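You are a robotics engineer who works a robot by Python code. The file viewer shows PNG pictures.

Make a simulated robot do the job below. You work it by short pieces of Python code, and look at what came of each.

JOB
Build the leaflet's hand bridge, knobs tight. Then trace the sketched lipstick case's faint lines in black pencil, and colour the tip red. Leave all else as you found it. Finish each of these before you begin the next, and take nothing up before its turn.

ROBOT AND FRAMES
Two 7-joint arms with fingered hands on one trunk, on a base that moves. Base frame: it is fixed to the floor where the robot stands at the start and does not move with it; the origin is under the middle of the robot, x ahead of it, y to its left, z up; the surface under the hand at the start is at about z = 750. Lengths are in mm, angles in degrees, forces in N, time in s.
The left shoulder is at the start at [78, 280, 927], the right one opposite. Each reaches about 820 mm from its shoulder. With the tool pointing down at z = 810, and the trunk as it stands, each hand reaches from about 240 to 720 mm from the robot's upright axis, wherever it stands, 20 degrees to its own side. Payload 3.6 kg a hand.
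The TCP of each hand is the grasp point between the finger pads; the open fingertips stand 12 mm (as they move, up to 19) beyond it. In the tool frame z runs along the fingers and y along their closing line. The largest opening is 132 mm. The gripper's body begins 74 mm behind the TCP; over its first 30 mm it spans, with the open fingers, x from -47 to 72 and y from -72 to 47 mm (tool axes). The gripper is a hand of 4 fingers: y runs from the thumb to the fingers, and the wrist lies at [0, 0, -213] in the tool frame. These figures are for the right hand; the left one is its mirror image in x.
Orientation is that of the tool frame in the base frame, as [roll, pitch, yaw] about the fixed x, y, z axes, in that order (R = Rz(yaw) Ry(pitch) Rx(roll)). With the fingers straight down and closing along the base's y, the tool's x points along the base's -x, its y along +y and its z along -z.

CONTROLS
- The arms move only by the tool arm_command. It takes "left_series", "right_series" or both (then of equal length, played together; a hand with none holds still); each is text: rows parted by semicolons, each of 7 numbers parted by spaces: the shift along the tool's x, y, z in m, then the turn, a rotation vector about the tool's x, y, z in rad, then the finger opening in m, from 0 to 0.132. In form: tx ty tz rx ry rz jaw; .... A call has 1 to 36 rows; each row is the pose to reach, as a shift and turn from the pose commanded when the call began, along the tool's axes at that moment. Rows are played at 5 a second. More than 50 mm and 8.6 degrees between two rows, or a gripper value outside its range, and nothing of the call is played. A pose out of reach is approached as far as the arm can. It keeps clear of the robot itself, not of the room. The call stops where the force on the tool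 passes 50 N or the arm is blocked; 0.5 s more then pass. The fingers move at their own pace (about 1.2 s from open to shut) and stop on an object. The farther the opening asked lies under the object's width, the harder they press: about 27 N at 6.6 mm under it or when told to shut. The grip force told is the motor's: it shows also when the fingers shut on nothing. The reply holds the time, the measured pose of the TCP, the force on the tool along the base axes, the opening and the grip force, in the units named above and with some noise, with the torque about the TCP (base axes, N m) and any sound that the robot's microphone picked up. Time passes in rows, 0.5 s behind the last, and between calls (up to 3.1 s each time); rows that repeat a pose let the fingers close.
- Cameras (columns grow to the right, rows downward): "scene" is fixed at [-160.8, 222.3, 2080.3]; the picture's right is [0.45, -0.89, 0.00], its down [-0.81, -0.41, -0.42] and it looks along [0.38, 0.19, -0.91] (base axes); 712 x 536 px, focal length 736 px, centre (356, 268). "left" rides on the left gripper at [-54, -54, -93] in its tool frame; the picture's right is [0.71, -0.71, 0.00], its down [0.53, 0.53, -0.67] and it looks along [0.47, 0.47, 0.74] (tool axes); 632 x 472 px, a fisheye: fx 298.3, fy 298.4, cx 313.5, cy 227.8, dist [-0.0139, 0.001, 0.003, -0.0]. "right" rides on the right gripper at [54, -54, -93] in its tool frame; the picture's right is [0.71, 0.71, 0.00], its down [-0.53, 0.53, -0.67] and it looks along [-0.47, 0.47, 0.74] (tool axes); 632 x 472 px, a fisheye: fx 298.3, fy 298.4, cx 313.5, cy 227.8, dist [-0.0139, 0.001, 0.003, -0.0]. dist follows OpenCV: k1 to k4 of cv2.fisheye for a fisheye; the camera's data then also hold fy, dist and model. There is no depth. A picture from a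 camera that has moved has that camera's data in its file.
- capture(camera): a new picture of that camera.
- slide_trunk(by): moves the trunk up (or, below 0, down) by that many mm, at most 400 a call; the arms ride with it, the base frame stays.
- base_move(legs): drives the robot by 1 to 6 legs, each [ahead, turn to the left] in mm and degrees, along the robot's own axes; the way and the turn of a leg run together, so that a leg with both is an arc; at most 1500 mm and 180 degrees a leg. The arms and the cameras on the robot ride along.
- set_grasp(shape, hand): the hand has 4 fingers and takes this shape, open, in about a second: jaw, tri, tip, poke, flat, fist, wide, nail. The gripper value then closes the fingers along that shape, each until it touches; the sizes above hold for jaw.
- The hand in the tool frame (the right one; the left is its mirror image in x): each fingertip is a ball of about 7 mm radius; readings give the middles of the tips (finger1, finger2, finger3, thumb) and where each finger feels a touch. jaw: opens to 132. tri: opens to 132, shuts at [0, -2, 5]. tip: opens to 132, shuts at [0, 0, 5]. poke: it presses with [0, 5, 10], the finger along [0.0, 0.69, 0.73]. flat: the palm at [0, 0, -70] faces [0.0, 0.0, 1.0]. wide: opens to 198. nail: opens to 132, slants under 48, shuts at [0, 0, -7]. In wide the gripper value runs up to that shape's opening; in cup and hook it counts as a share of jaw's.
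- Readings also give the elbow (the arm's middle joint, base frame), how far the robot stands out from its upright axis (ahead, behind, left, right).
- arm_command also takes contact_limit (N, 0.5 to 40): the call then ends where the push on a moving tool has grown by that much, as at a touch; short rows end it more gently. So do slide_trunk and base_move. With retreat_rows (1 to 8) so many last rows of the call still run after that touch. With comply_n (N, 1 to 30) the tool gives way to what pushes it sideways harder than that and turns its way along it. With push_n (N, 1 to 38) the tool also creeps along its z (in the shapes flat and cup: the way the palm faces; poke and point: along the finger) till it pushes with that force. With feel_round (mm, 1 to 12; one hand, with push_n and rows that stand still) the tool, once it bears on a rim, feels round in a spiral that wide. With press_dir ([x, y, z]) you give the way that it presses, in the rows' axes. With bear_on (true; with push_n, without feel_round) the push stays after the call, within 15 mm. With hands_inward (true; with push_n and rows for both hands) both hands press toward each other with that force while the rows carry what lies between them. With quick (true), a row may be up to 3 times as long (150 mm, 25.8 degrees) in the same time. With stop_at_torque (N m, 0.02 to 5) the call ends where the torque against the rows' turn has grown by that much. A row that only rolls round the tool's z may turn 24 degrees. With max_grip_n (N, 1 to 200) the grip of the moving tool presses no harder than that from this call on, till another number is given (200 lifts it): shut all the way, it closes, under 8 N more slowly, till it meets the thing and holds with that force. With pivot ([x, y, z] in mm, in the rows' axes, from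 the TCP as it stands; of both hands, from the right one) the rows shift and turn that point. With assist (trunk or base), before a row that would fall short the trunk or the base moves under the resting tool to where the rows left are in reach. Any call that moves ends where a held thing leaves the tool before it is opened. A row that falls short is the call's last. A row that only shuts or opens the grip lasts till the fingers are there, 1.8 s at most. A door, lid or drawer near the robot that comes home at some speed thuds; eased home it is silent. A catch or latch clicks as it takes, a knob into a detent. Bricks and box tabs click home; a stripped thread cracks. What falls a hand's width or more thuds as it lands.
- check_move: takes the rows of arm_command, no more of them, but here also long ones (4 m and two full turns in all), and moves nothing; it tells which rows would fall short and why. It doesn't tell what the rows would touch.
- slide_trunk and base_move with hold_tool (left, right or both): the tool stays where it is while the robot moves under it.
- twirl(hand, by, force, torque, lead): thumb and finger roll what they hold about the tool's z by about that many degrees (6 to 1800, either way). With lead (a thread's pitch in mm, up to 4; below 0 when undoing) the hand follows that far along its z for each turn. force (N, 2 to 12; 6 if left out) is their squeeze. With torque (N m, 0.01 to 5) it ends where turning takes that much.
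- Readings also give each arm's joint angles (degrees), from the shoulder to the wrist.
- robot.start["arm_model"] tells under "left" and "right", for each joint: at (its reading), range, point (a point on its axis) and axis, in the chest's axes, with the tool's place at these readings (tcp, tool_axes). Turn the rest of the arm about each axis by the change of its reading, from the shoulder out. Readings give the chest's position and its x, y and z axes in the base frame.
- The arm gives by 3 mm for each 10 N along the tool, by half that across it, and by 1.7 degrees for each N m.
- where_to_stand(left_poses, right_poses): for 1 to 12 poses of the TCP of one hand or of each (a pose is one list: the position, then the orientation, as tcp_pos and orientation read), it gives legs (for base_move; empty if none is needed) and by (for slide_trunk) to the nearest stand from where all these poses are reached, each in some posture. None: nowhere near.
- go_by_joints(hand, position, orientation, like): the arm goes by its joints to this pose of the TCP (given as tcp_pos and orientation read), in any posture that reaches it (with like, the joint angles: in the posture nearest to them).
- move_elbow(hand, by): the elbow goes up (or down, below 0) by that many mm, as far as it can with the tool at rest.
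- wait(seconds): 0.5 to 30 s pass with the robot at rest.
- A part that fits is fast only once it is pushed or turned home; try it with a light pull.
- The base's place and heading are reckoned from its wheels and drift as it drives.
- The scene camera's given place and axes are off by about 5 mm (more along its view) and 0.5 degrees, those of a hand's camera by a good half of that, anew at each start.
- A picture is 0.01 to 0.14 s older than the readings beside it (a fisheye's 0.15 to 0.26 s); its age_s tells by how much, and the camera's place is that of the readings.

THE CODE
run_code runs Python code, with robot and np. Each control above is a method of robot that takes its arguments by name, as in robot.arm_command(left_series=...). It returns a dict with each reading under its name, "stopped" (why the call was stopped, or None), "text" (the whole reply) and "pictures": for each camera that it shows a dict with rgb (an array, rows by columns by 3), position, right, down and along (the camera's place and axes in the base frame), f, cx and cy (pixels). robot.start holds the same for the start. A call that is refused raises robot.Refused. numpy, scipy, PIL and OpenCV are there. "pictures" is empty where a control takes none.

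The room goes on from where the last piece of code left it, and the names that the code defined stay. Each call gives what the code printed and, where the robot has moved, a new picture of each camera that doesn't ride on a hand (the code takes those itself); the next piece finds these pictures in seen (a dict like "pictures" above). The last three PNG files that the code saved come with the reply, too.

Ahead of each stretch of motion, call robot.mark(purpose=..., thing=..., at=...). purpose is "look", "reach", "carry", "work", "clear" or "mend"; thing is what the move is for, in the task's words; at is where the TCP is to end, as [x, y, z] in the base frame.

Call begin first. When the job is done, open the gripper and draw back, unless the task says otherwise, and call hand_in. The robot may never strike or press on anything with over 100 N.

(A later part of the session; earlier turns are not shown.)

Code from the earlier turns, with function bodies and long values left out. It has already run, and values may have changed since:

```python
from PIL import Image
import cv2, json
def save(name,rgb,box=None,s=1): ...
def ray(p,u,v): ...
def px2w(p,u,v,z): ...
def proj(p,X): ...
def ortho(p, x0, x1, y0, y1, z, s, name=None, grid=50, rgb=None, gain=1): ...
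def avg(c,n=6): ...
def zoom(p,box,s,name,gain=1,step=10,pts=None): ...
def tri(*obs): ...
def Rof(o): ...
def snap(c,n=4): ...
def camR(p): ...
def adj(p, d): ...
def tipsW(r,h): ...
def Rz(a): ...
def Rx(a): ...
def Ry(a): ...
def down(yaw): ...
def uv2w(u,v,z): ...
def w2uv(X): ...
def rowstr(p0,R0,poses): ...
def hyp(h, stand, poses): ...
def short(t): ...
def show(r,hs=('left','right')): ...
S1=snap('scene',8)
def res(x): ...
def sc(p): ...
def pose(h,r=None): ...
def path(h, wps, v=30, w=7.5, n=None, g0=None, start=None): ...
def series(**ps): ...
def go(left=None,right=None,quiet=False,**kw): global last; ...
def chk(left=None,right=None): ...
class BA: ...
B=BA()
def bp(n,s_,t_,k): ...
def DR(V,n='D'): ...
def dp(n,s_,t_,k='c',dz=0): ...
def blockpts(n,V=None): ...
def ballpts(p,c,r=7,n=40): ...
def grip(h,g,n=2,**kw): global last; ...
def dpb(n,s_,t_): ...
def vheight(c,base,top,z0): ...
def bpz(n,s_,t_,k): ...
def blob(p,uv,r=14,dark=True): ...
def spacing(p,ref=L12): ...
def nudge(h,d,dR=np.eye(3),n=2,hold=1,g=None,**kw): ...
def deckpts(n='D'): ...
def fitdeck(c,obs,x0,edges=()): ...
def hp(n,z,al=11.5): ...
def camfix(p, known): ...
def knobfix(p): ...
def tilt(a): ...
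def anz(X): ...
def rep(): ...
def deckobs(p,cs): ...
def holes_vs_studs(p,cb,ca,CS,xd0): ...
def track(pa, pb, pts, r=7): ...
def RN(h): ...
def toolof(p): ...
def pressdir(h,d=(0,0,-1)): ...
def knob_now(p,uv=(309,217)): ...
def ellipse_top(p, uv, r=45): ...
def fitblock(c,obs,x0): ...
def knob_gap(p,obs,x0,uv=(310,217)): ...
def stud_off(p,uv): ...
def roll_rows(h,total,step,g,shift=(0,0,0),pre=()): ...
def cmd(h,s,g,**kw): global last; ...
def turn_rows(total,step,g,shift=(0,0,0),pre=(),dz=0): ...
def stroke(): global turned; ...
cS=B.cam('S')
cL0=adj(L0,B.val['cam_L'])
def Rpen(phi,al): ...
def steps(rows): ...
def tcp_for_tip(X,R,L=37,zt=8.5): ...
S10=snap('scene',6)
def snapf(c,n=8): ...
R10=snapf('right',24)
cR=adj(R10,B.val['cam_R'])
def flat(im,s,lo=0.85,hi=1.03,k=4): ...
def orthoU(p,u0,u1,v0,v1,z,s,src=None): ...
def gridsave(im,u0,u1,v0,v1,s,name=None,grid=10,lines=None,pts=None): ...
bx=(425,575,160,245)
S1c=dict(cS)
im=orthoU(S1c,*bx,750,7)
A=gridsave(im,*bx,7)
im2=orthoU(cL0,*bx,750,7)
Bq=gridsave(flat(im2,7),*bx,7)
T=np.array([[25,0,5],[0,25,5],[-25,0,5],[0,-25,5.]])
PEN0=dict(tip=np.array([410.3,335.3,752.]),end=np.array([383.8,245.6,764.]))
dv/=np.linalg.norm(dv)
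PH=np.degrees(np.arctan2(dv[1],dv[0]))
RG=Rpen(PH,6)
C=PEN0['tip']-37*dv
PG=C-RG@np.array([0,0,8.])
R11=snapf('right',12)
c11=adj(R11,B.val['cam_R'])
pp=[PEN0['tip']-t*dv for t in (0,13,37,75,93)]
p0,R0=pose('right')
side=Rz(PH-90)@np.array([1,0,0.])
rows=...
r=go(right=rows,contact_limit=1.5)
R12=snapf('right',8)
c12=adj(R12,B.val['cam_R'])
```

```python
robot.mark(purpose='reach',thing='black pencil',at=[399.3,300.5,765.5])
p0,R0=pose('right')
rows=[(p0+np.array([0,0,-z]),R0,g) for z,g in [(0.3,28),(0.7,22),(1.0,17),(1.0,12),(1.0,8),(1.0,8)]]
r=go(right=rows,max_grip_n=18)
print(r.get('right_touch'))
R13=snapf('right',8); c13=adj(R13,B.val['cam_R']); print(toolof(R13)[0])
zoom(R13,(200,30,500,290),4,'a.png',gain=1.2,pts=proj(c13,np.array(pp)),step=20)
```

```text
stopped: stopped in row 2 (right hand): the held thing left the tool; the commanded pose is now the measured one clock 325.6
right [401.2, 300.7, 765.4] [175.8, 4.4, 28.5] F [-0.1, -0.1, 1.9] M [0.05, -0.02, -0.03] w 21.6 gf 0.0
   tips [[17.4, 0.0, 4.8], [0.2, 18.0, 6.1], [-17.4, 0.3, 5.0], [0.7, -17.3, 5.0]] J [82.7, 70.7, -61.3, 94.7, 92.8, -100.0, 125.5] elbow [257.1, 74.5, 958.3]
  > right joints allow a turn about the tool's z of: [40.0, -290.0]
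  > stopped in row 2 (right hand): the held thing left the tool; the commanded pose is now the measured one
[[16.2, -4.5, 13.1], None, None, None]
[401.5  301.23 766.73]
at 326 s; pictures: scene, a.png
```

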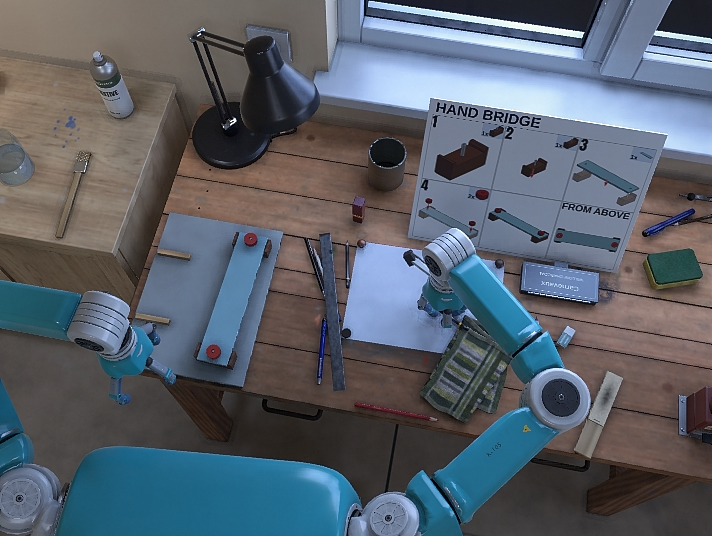

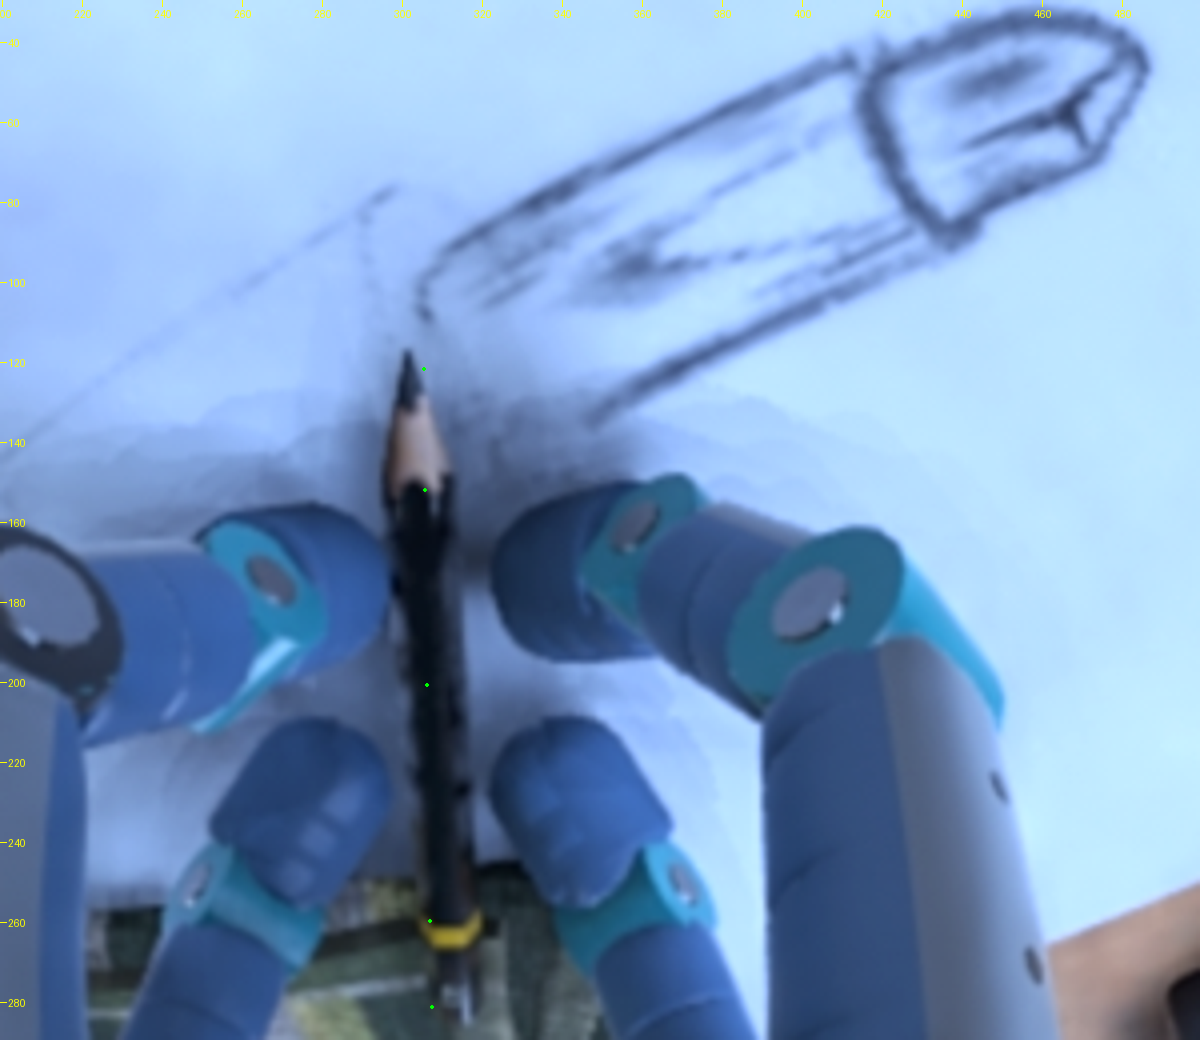

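```python
r=grip('right',0,2,max_grip_n=7)
print(r.get('right_touch'))
R14=snapf('right',8); c14=adj(R14,B.val['cam_R']); print(toolof(R14)[0])
zoom(R14,(200,30,500,290),4,'a.png',gain=1.2,pts=proj(c14,np.array(pp)),step=20)
```

```text
stopped: None clock 326.5
right [401.2, 300.7, 765.3] [175.8, 4.4, 28.5] F [1.1, 0.3, 1.5] M [0.02, -0.01, -0.01] w 9.5 gf 5.5
   tips [[10.3, -0.1, 4.0], [-0.2, 11.4, 4.8], [-11.3, 0.5, 5.3], [0.5, -11.3, 5.0]] J [82.7, 70.7, -61.3, 94.8, 92.8, -100.0, 125.6] elbow [259.5, 76.6, 955.0]
  > right joints allow a turn about the tool's z of: [40.0, -290.0]
[[6.9, -2.8, 6.6], [-3.9, 7.8, 7.3], [-8.4, 2.9, 8.8], [3.9, -8.1, 7.2]]
[401.49 301.21 766.56]
at 326 s; pictures: scene, a.png
```

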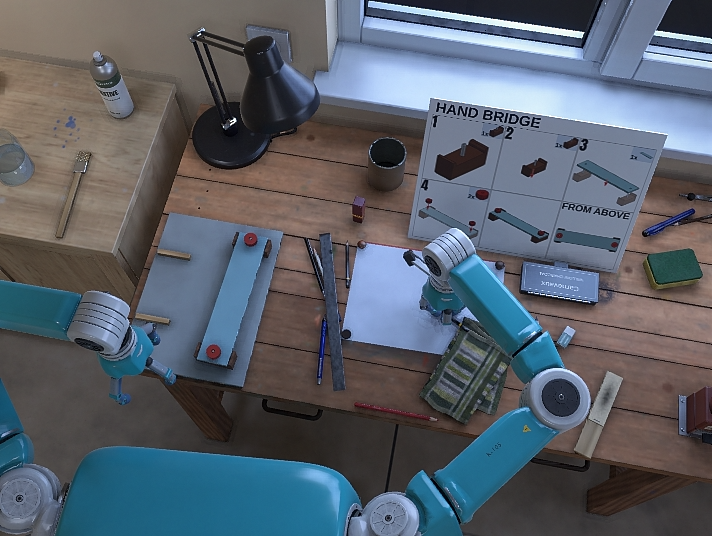

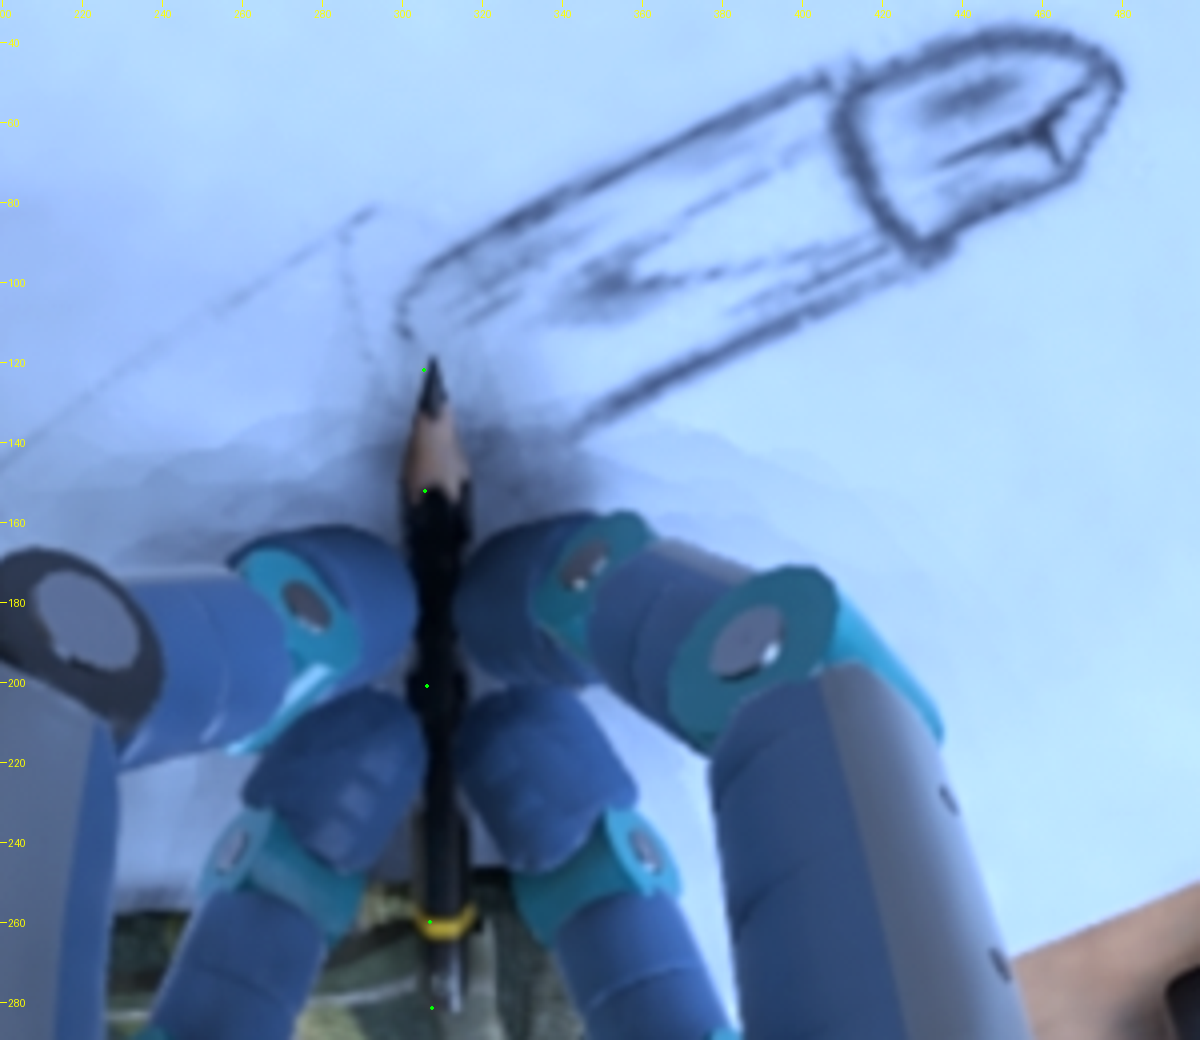

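```python
r=grip('right',0,2,max_grip_n=16)
print(r.get('right_touch'))
R15=snapf('right',8); c15=adj(R15,B.val['cam_R']); print(toolof(R15)[0])
zoom(R15,(200,30,500,290),4,'a.png',gain=1.2,pts=proj(c15,np.array(pp)),step=20)
S11=snap('scene',8)
zoom(S10,(330,225,520,365),3.3,'t1.png',step=20); zoom(S11,(330,225,520,365),3.3,'t2.png',step=20)
Image.fromarray(np.hstack([np.array(Image.open('t1.png')),np.array(Image.open('t2.png'))])).save('b.png')
zoom(R15,(200,30,500,290),4,'a.png',gain=1.2,pts=proj(c15,np.array(pp)),step=20)
```

```text
stopped: None clock 327.0
right [401.1, 300.9, 765.5] [175.8, 4.4, 28.5] F [-0.7, 0.6, 1.3] M [0.01, 0.02, -0.02] w 9.0 gf 5.3
   tips [[10.3, -0.1, 4.0], [-0.5, 10.3, 4.7], [-10.7, -1.0, 4.9], [-0.1, -9.8, 4.6]] J [82.8, 70.7, -61.3, 94.7, 92.8, -100.0, 125.5] elbow [259.5, 76.6, 955.0]
  > right joints allow a turn about the tool's z of: [40.0, -290.0]
[[6.9, -3.1, 7.1], [-3.3, 6.4, 7.4], [-6.8, 2.7, 6.8], [3.0, -6.8, 6.7]]
[401.4  301.32 766.75]
at 327 s; pictures: scene, t2.png, b.png, a.png
```

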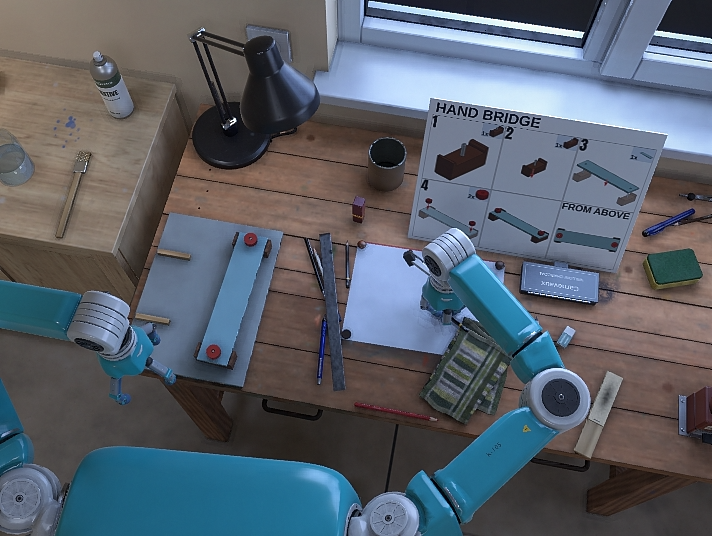

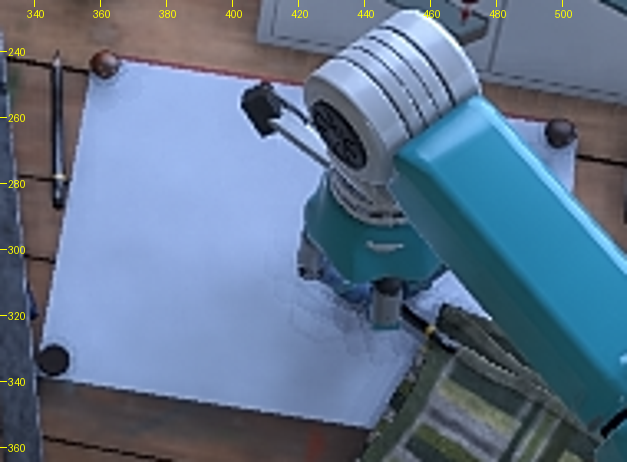

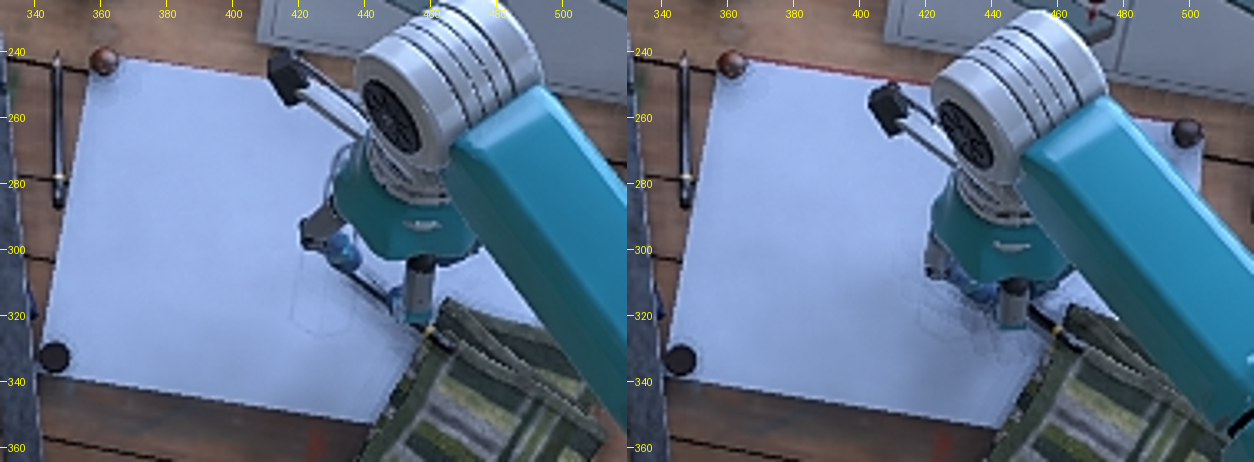

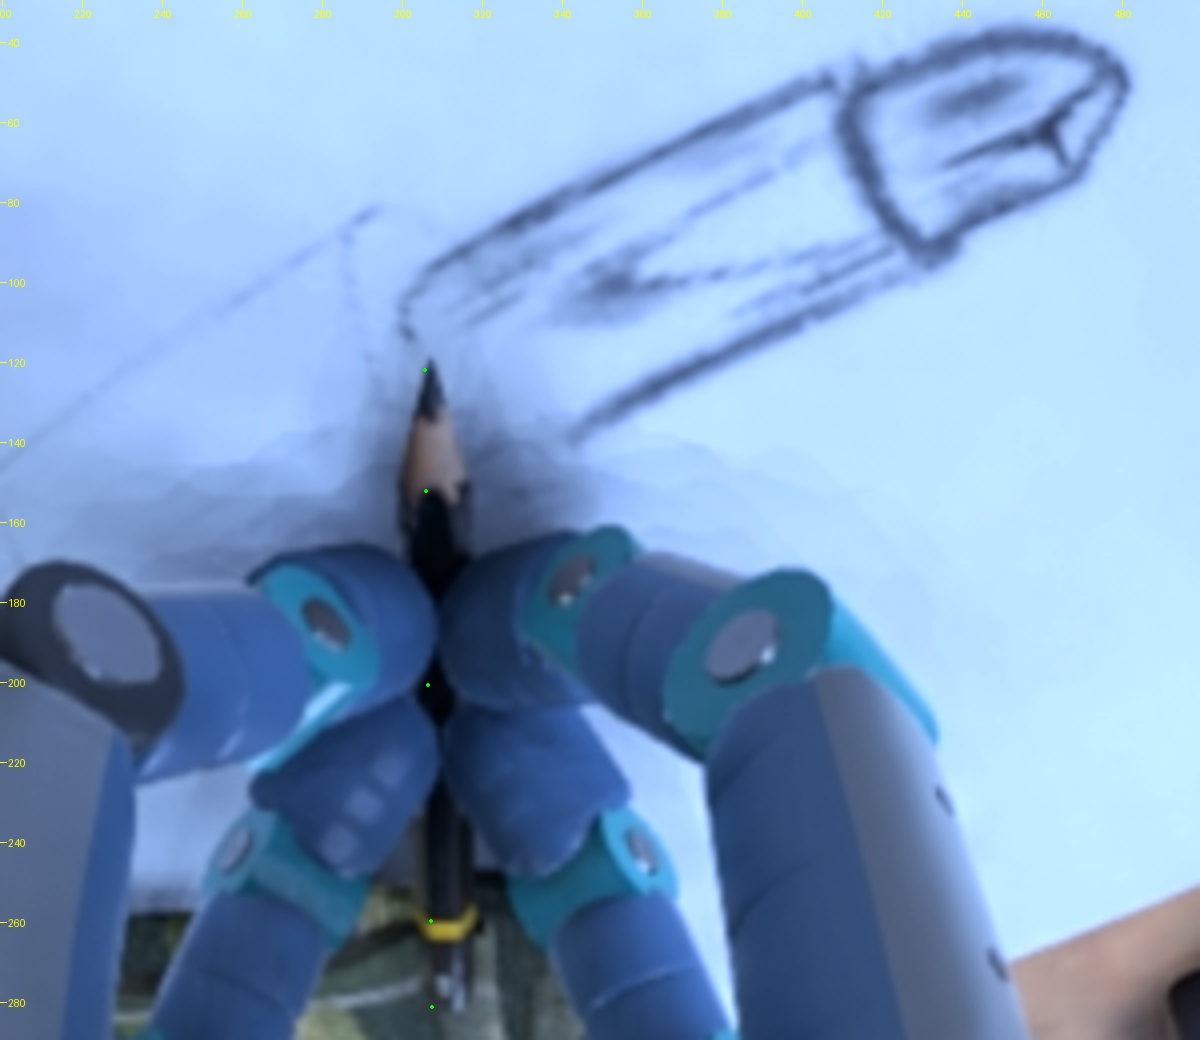

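```python
p0,R0=pose('right'); fw=Rz(PH)@np.array([1,0,0.])
RG0=Rpen(PH,0.5); p1=p0-3.5*fw+np.array([0,0,0.3])
robot.mark(purpose='reach',thing='black pencil',at=[p1[0],p1[1],763.5])
rows=[(p0+[0,0,.4],R0,22),(p0-1.5*fw+[0,0,.6],Rpen(PH,3.5),22),(p1,RG0,22),(p1,RG0,22)]
r=go(right=rows); print(r.get('right_touch'))
R16=snapf('right',4)
r=grip('right',22,4,push_n=7); print(r.get('right_touch'))
R17=snapf('right',8); c17=adj(R17,B.val['cam_R']); print(toolof(R17)[0])
zoom(R17,(200,30,500,290),4,'a.png',gain=1.2,pts=proj(c17,np.array(pp)),step=20)
```

```text
stopped: None clock 328.7
right [399.7, 299.4, 766.0] [179.5, 0.6, 28.7] F [-0.3, 0.3, 0.4] M [-0.02, 0.01, -0.01] w 23.8 gf 0.1
   tips [[17.3, -0.3, 4.8], [-0.1, 18.5, 5.1], [-17.6, -0.2, 4.2], [-0.2, -18.1, 4.3]] J [79.9, 74.4, -58.8, 98.2, 93.9, -94.8, 125.1] elbow [243.7, 53.8, 958.6]
  > right joints allow a turn about the tool's z of: [40.0, -290.0]
None
stopped: None clock 330.0
right [399.2, 299.2, 763.6] [179.6, 0.5, 28.7] F [1.2, 0.1, 6.3] M [0.01, -0.01, -0.01] w 20.3 gf 0.0
   tips [[13.6, -0.2, 2.4], [0.6, 13.8, 3.7], [-14.1, 0.3, 4.6], [-0.4, -13.0, 3.1]] J [79.5, 74.4, -58.8, 98.4, 93.6, -94.3, 125.1] elbow [246.9, 51.4, 958.1]
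  > right joints allow a turn about the tool's z of: [40.0, -290.0]
[None, [-4.2, 10.3, 5.2], [-10.0, 4.3, 5.8], [3.1, -9.6, 5.9]]
[398.93 298.06 764.9 ]
at 330 s; pictures: scene, a.png
```

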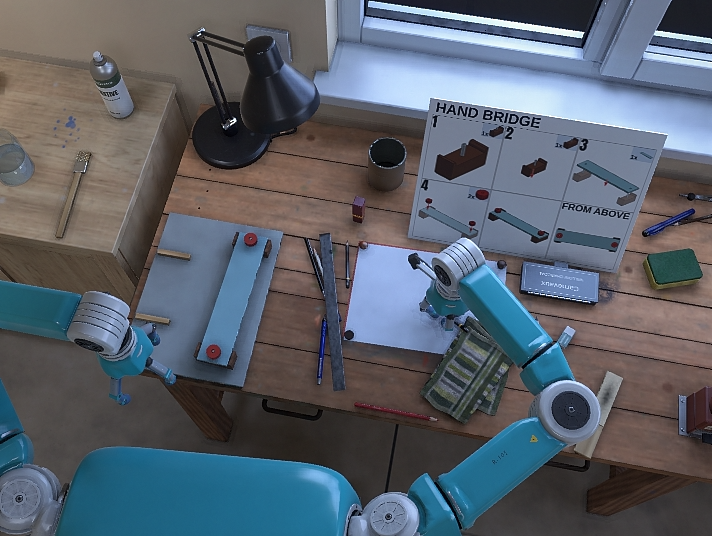

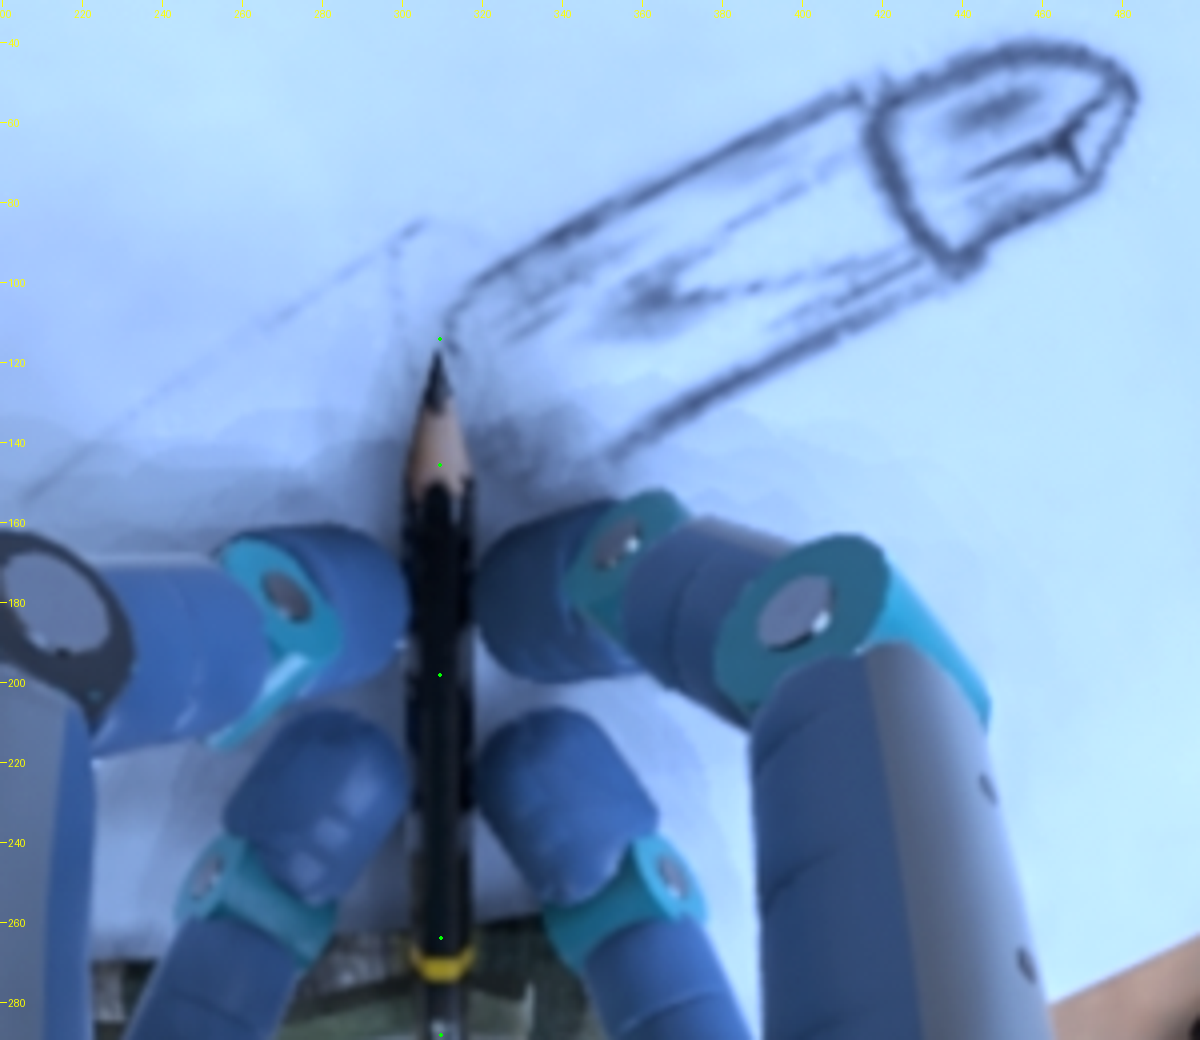

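```python
r=grip('right',0,3,push_n=9,max_grip_n=25); print(r.get('right_touch'))
R18=snapf('right',8); c18=adj(R18,B.val['cam_R']); print(toolof(R18)[0])
zoom(R18,(200,30,500,290),4,'a.png',gain=1.2,pts=proj(c18,np.array(pp)),step=20)
```

```text
stopped: None clock 331.3
right [400.9, 299.2, 764.6] [179.3, 0.2, 28.6] F [1.7, -0.6, 7.0] M [-0.03, -0.05, 0.0] w 9.5 gf 4.9
   tips [[10.4, -0.5, 4.4], [-0.3, 12.3, 4.7], [-10.4, 0.2, 5.2], [-0.1, -9.5, 4.5]] J [79.7, 74.4, -58.7, 98.3, 93.5, -94.4, 125.2] elbow [247.5, 55.9, 957.9]
  > right joints allow a turn about the tool's z of: [40.0, -290.0]
[[7.9, -2.4, 7.5], [-2.8, 8.6, 7.9], [-7.8, 4.0, 7.1], [3.0, -7.1, 7.7]]
[398.26 298.96 764.21]
at 331 s; pictures: scene, a.png
```

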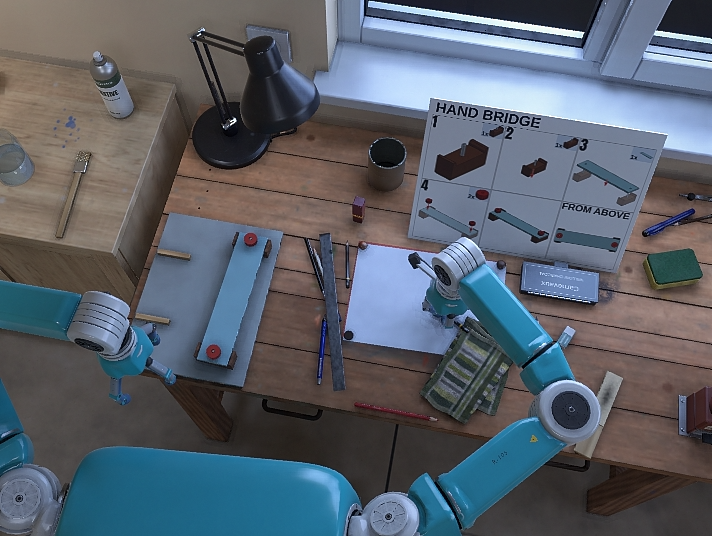

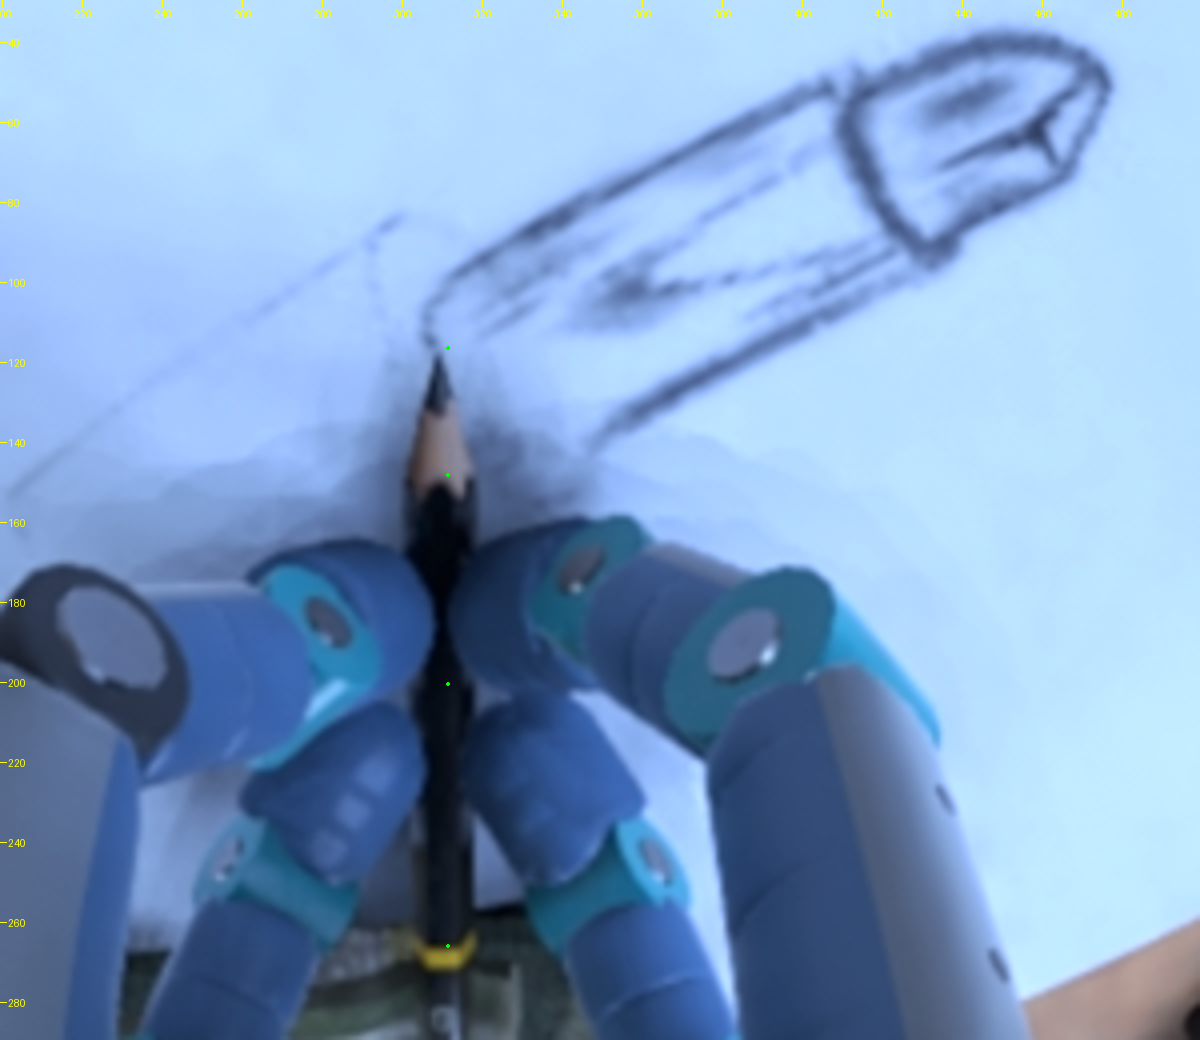

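```python
p0,R0=pose('right'); PGRASP_B=(p0.copy(),R0.copy())
robot.mark(purpose='carry',thing='black pencil',at=(p0-8*fw+[0,0,50]).round(1).tolist())
rows=[(p0+np.array([0,0,z])-b*fw,R0,0) for z,b in [(2,0),(5,0),(10,0),(17,0),(26,1),(35,3),(43,5.5),(49,7.5),(52,8),(52,8)]]
r=go(right=rows); print(r.get('right_touch'))
R19=snapf('right',32); c19=adj(R19,B.val['cam_R']); print(toolof(R19)[0])
zoom(R19,(200,0,500,300),4,'a.png',gain=1.2,step=20)
bx=(422,572,155,240); im=orthoU(c19,*bx,751,7)
Image.fromarray(np.hstack([np.array(gridsave(im,*bx,7)),np.array(gridsave(flat(im,7),*bx,7))])).save('b.png')
```

```text
stopped: None clock 333.4
right [399.0, 289.2, 813.8] [179.5, 0.5, 28.7] F [0.1, 0.2, 0.4] M [-0.02, -0.02, -0.01] w 9.0 gf 5.2
   tips [[10.1, 0.6, 5.1], [-0.4, 10.4, 5.3], [-9.6, 0.7, 5.1], [0.2, -9.1, 4.5]] J [83.7, 76.2, -56.2, 97.3, 97.2, -100.2, 124.3] elbow [245.2, 54.4, 977.8]
  > right joints allow a turn about the tool's z of: [50.0, -290.0]
[[5.7, -3.7, 7.5], [-3.2, 7.8, 7.0], [-7.2, 3.3, 6.7], [3.1, -6.0, 5.9]]
[396.76 291.33 813.09]
at 333 s; pictures: scene, a.png, b.png
```

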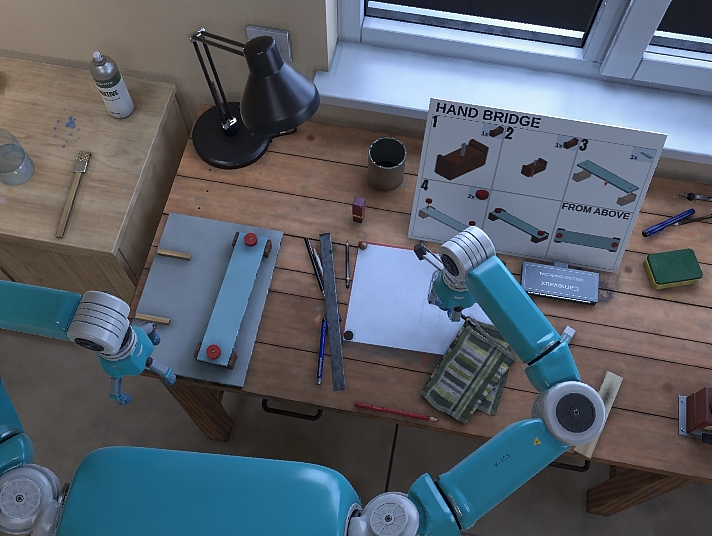

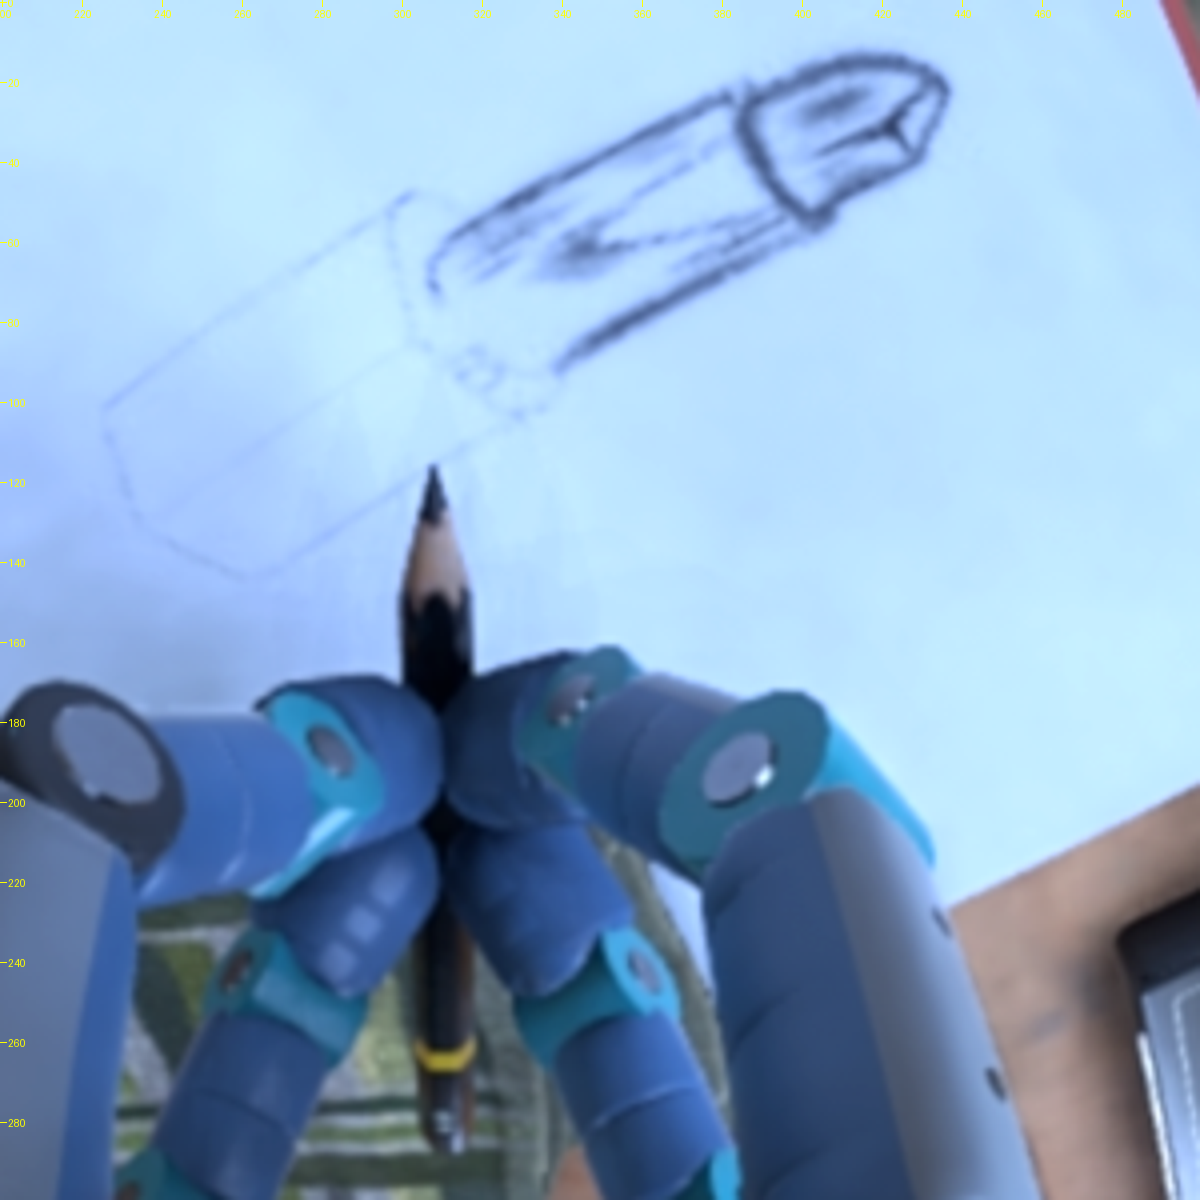

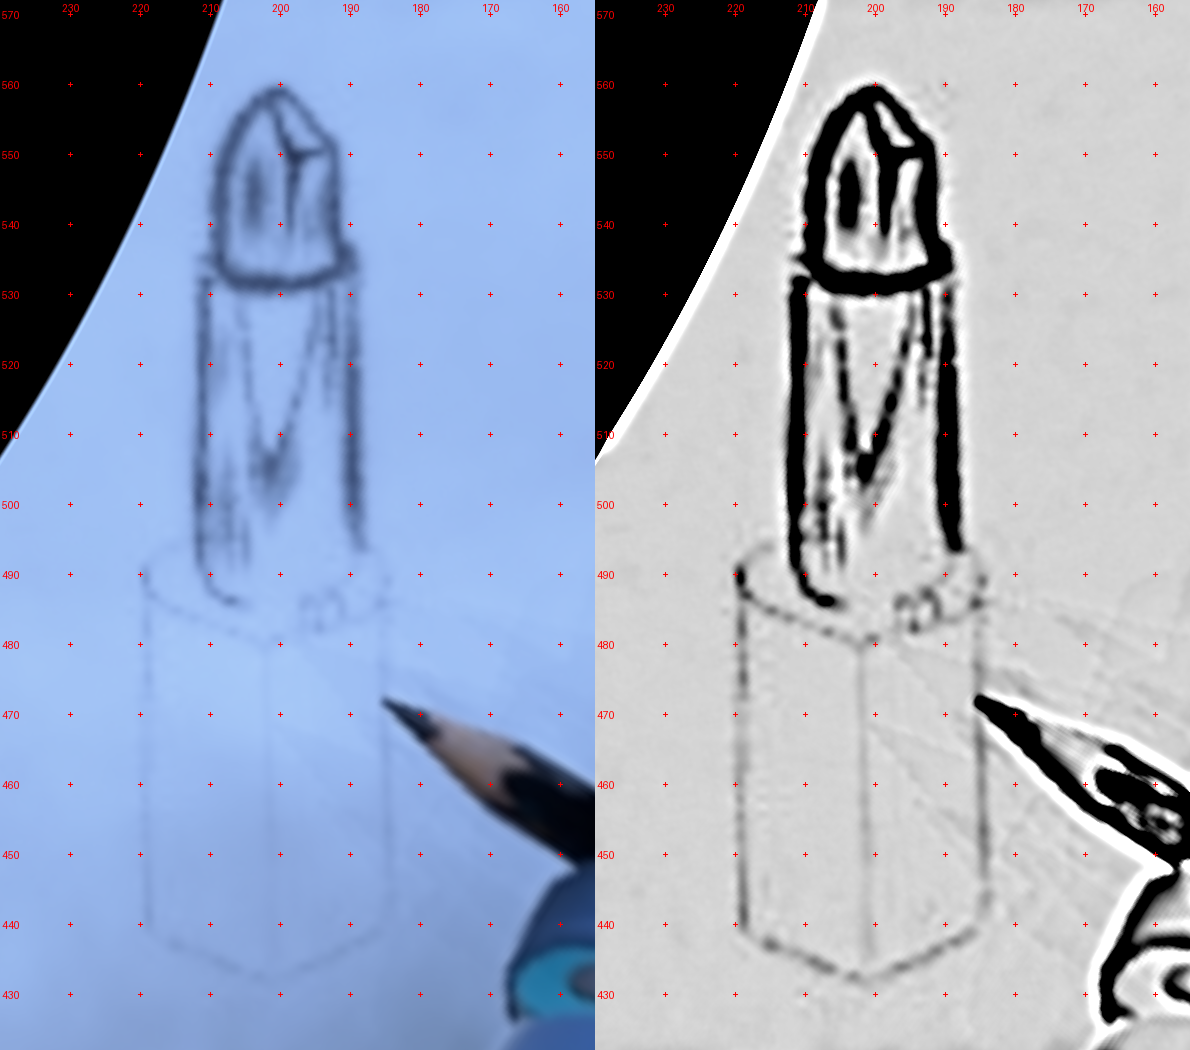

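```python
bx=(426,506,176,228); s=12; im=orthoU(c19,*bx,751,s)
Image.fromarray(np.hstack([np.array(gridsave(flat(im,s,0.75,1.02,6),*bx,s,grid=5)),np.array(gridsave(flat(im,s,0.92,1.01,3),*bx,s,grid=5))])).save('a.png')
bx=(526,566,184,218); s=22; im=orthoU(c19,*bx,751,s); gridsave(im*1.15,*bx,s,'b.png',grid=5)
```

```text
at 333 s; pictures: a.png, b.png
```

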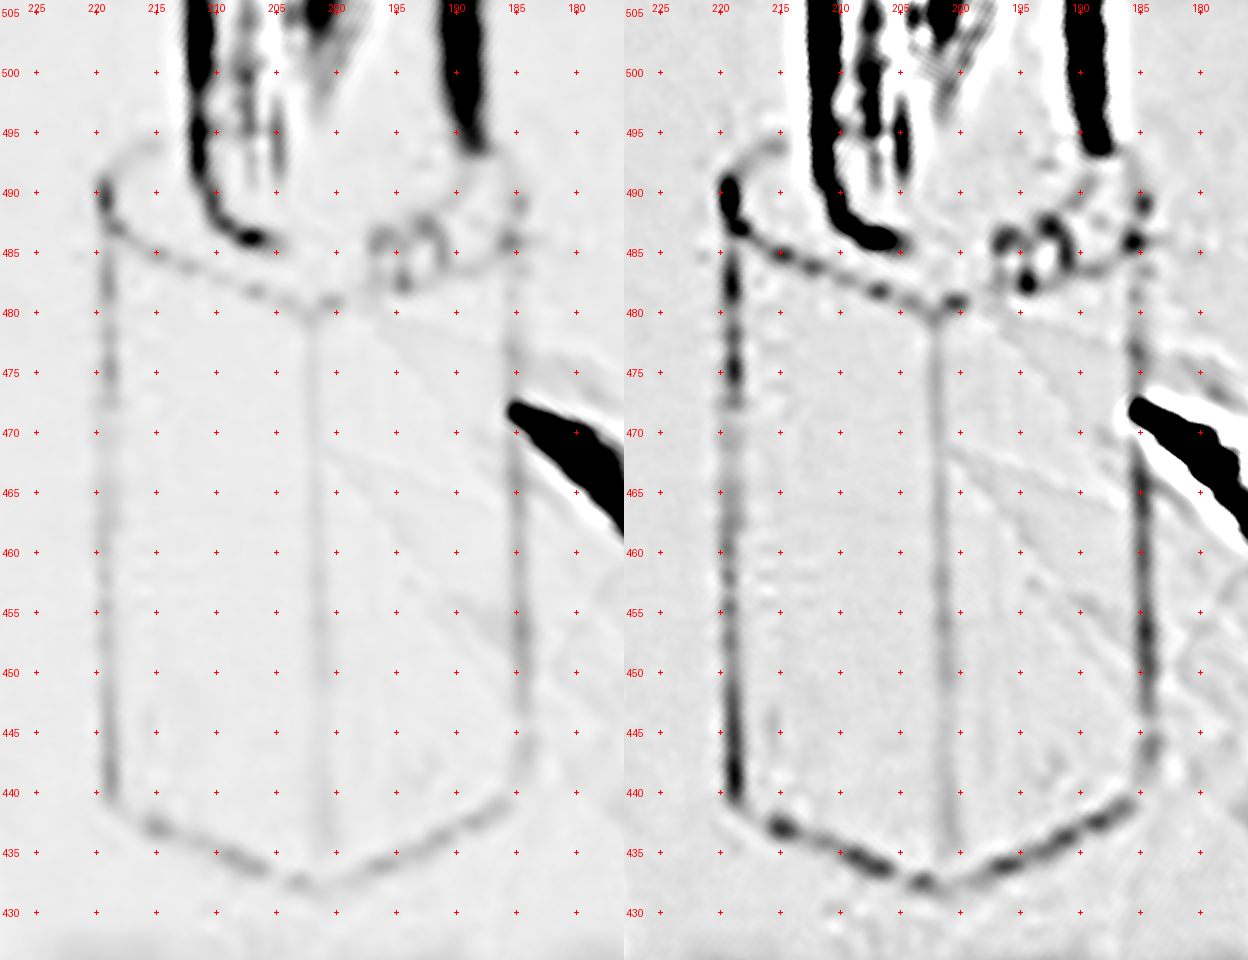

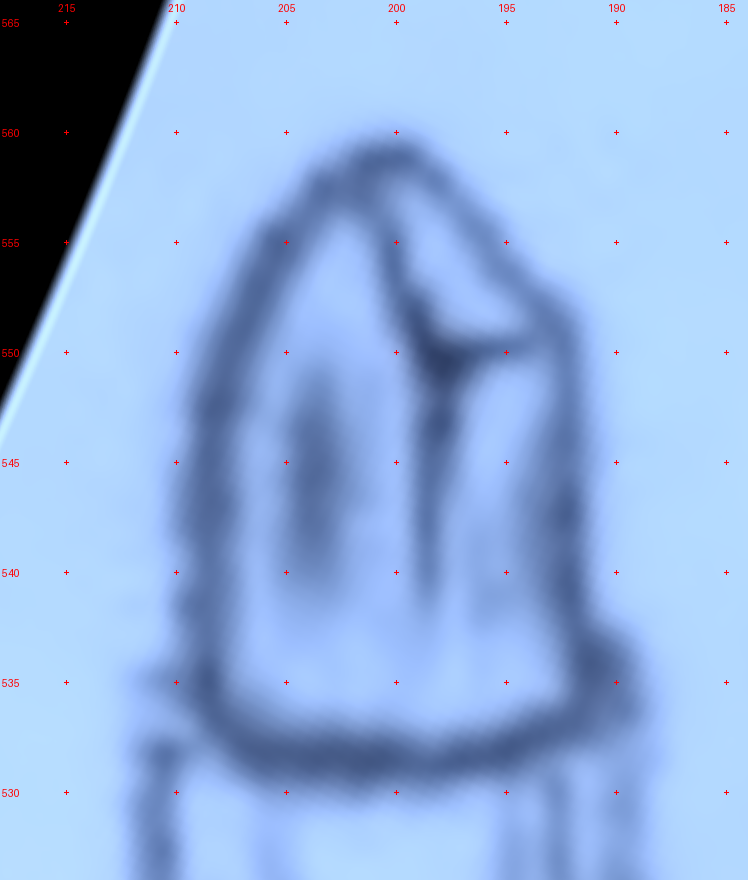

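```python
REFBX=(415,575,165,240); REFS=5
REFIM=orthoU(c19,*REFBX,751,REFS); 
def dark(im,s,k=6):
    g=im.astype(np.float32).mean(-1); kk=int(k*s)|1
    bg=cv2.GaussianBlur(cv2.morphologyEx(cv2.GaussianBlur(g,(0,0),s*.3),cv2.MORPH_CLOSE,cv2.getStructuringElement(cv2.MORPH_ELLIPSE,(kk,kk))),(0,0),s*.8)
    return 1-g/np.maximum(bg,1)
def toolray(u,v,cal=None):
    p0,R0=toolof(R19); c=adj(R19,B.val['cam_R'] if cal is None else cal)
    return R0.T@(c['position']-p0),R0.T@ray(c,u,v)
# pencil features: pictures of it lying (R10,R11,R12) and held (R19)
for n_,p,bxs in (('a',R10,[(295,70,325,110),(288,190,318,230)]),('b',R12,[(295,112,325,152),(295,250,325,290)]),('c',R19,[(293,110,323,150),(296,252,326,292)])):
    ims=[]
    for b_ in bxs:
        zoom(p,b_,14,'/tmp/t.png',gain=1.5,step=5); ims.append(np.array(Image.open('/tmp/t.png')))
    globals()['z'+n_]=np.vstack(ims)
Image.fromarray(np.hstack([za,zb,zc])).save('a.png')
```

```text
at 333 s; pictures: t.png, a.png
```

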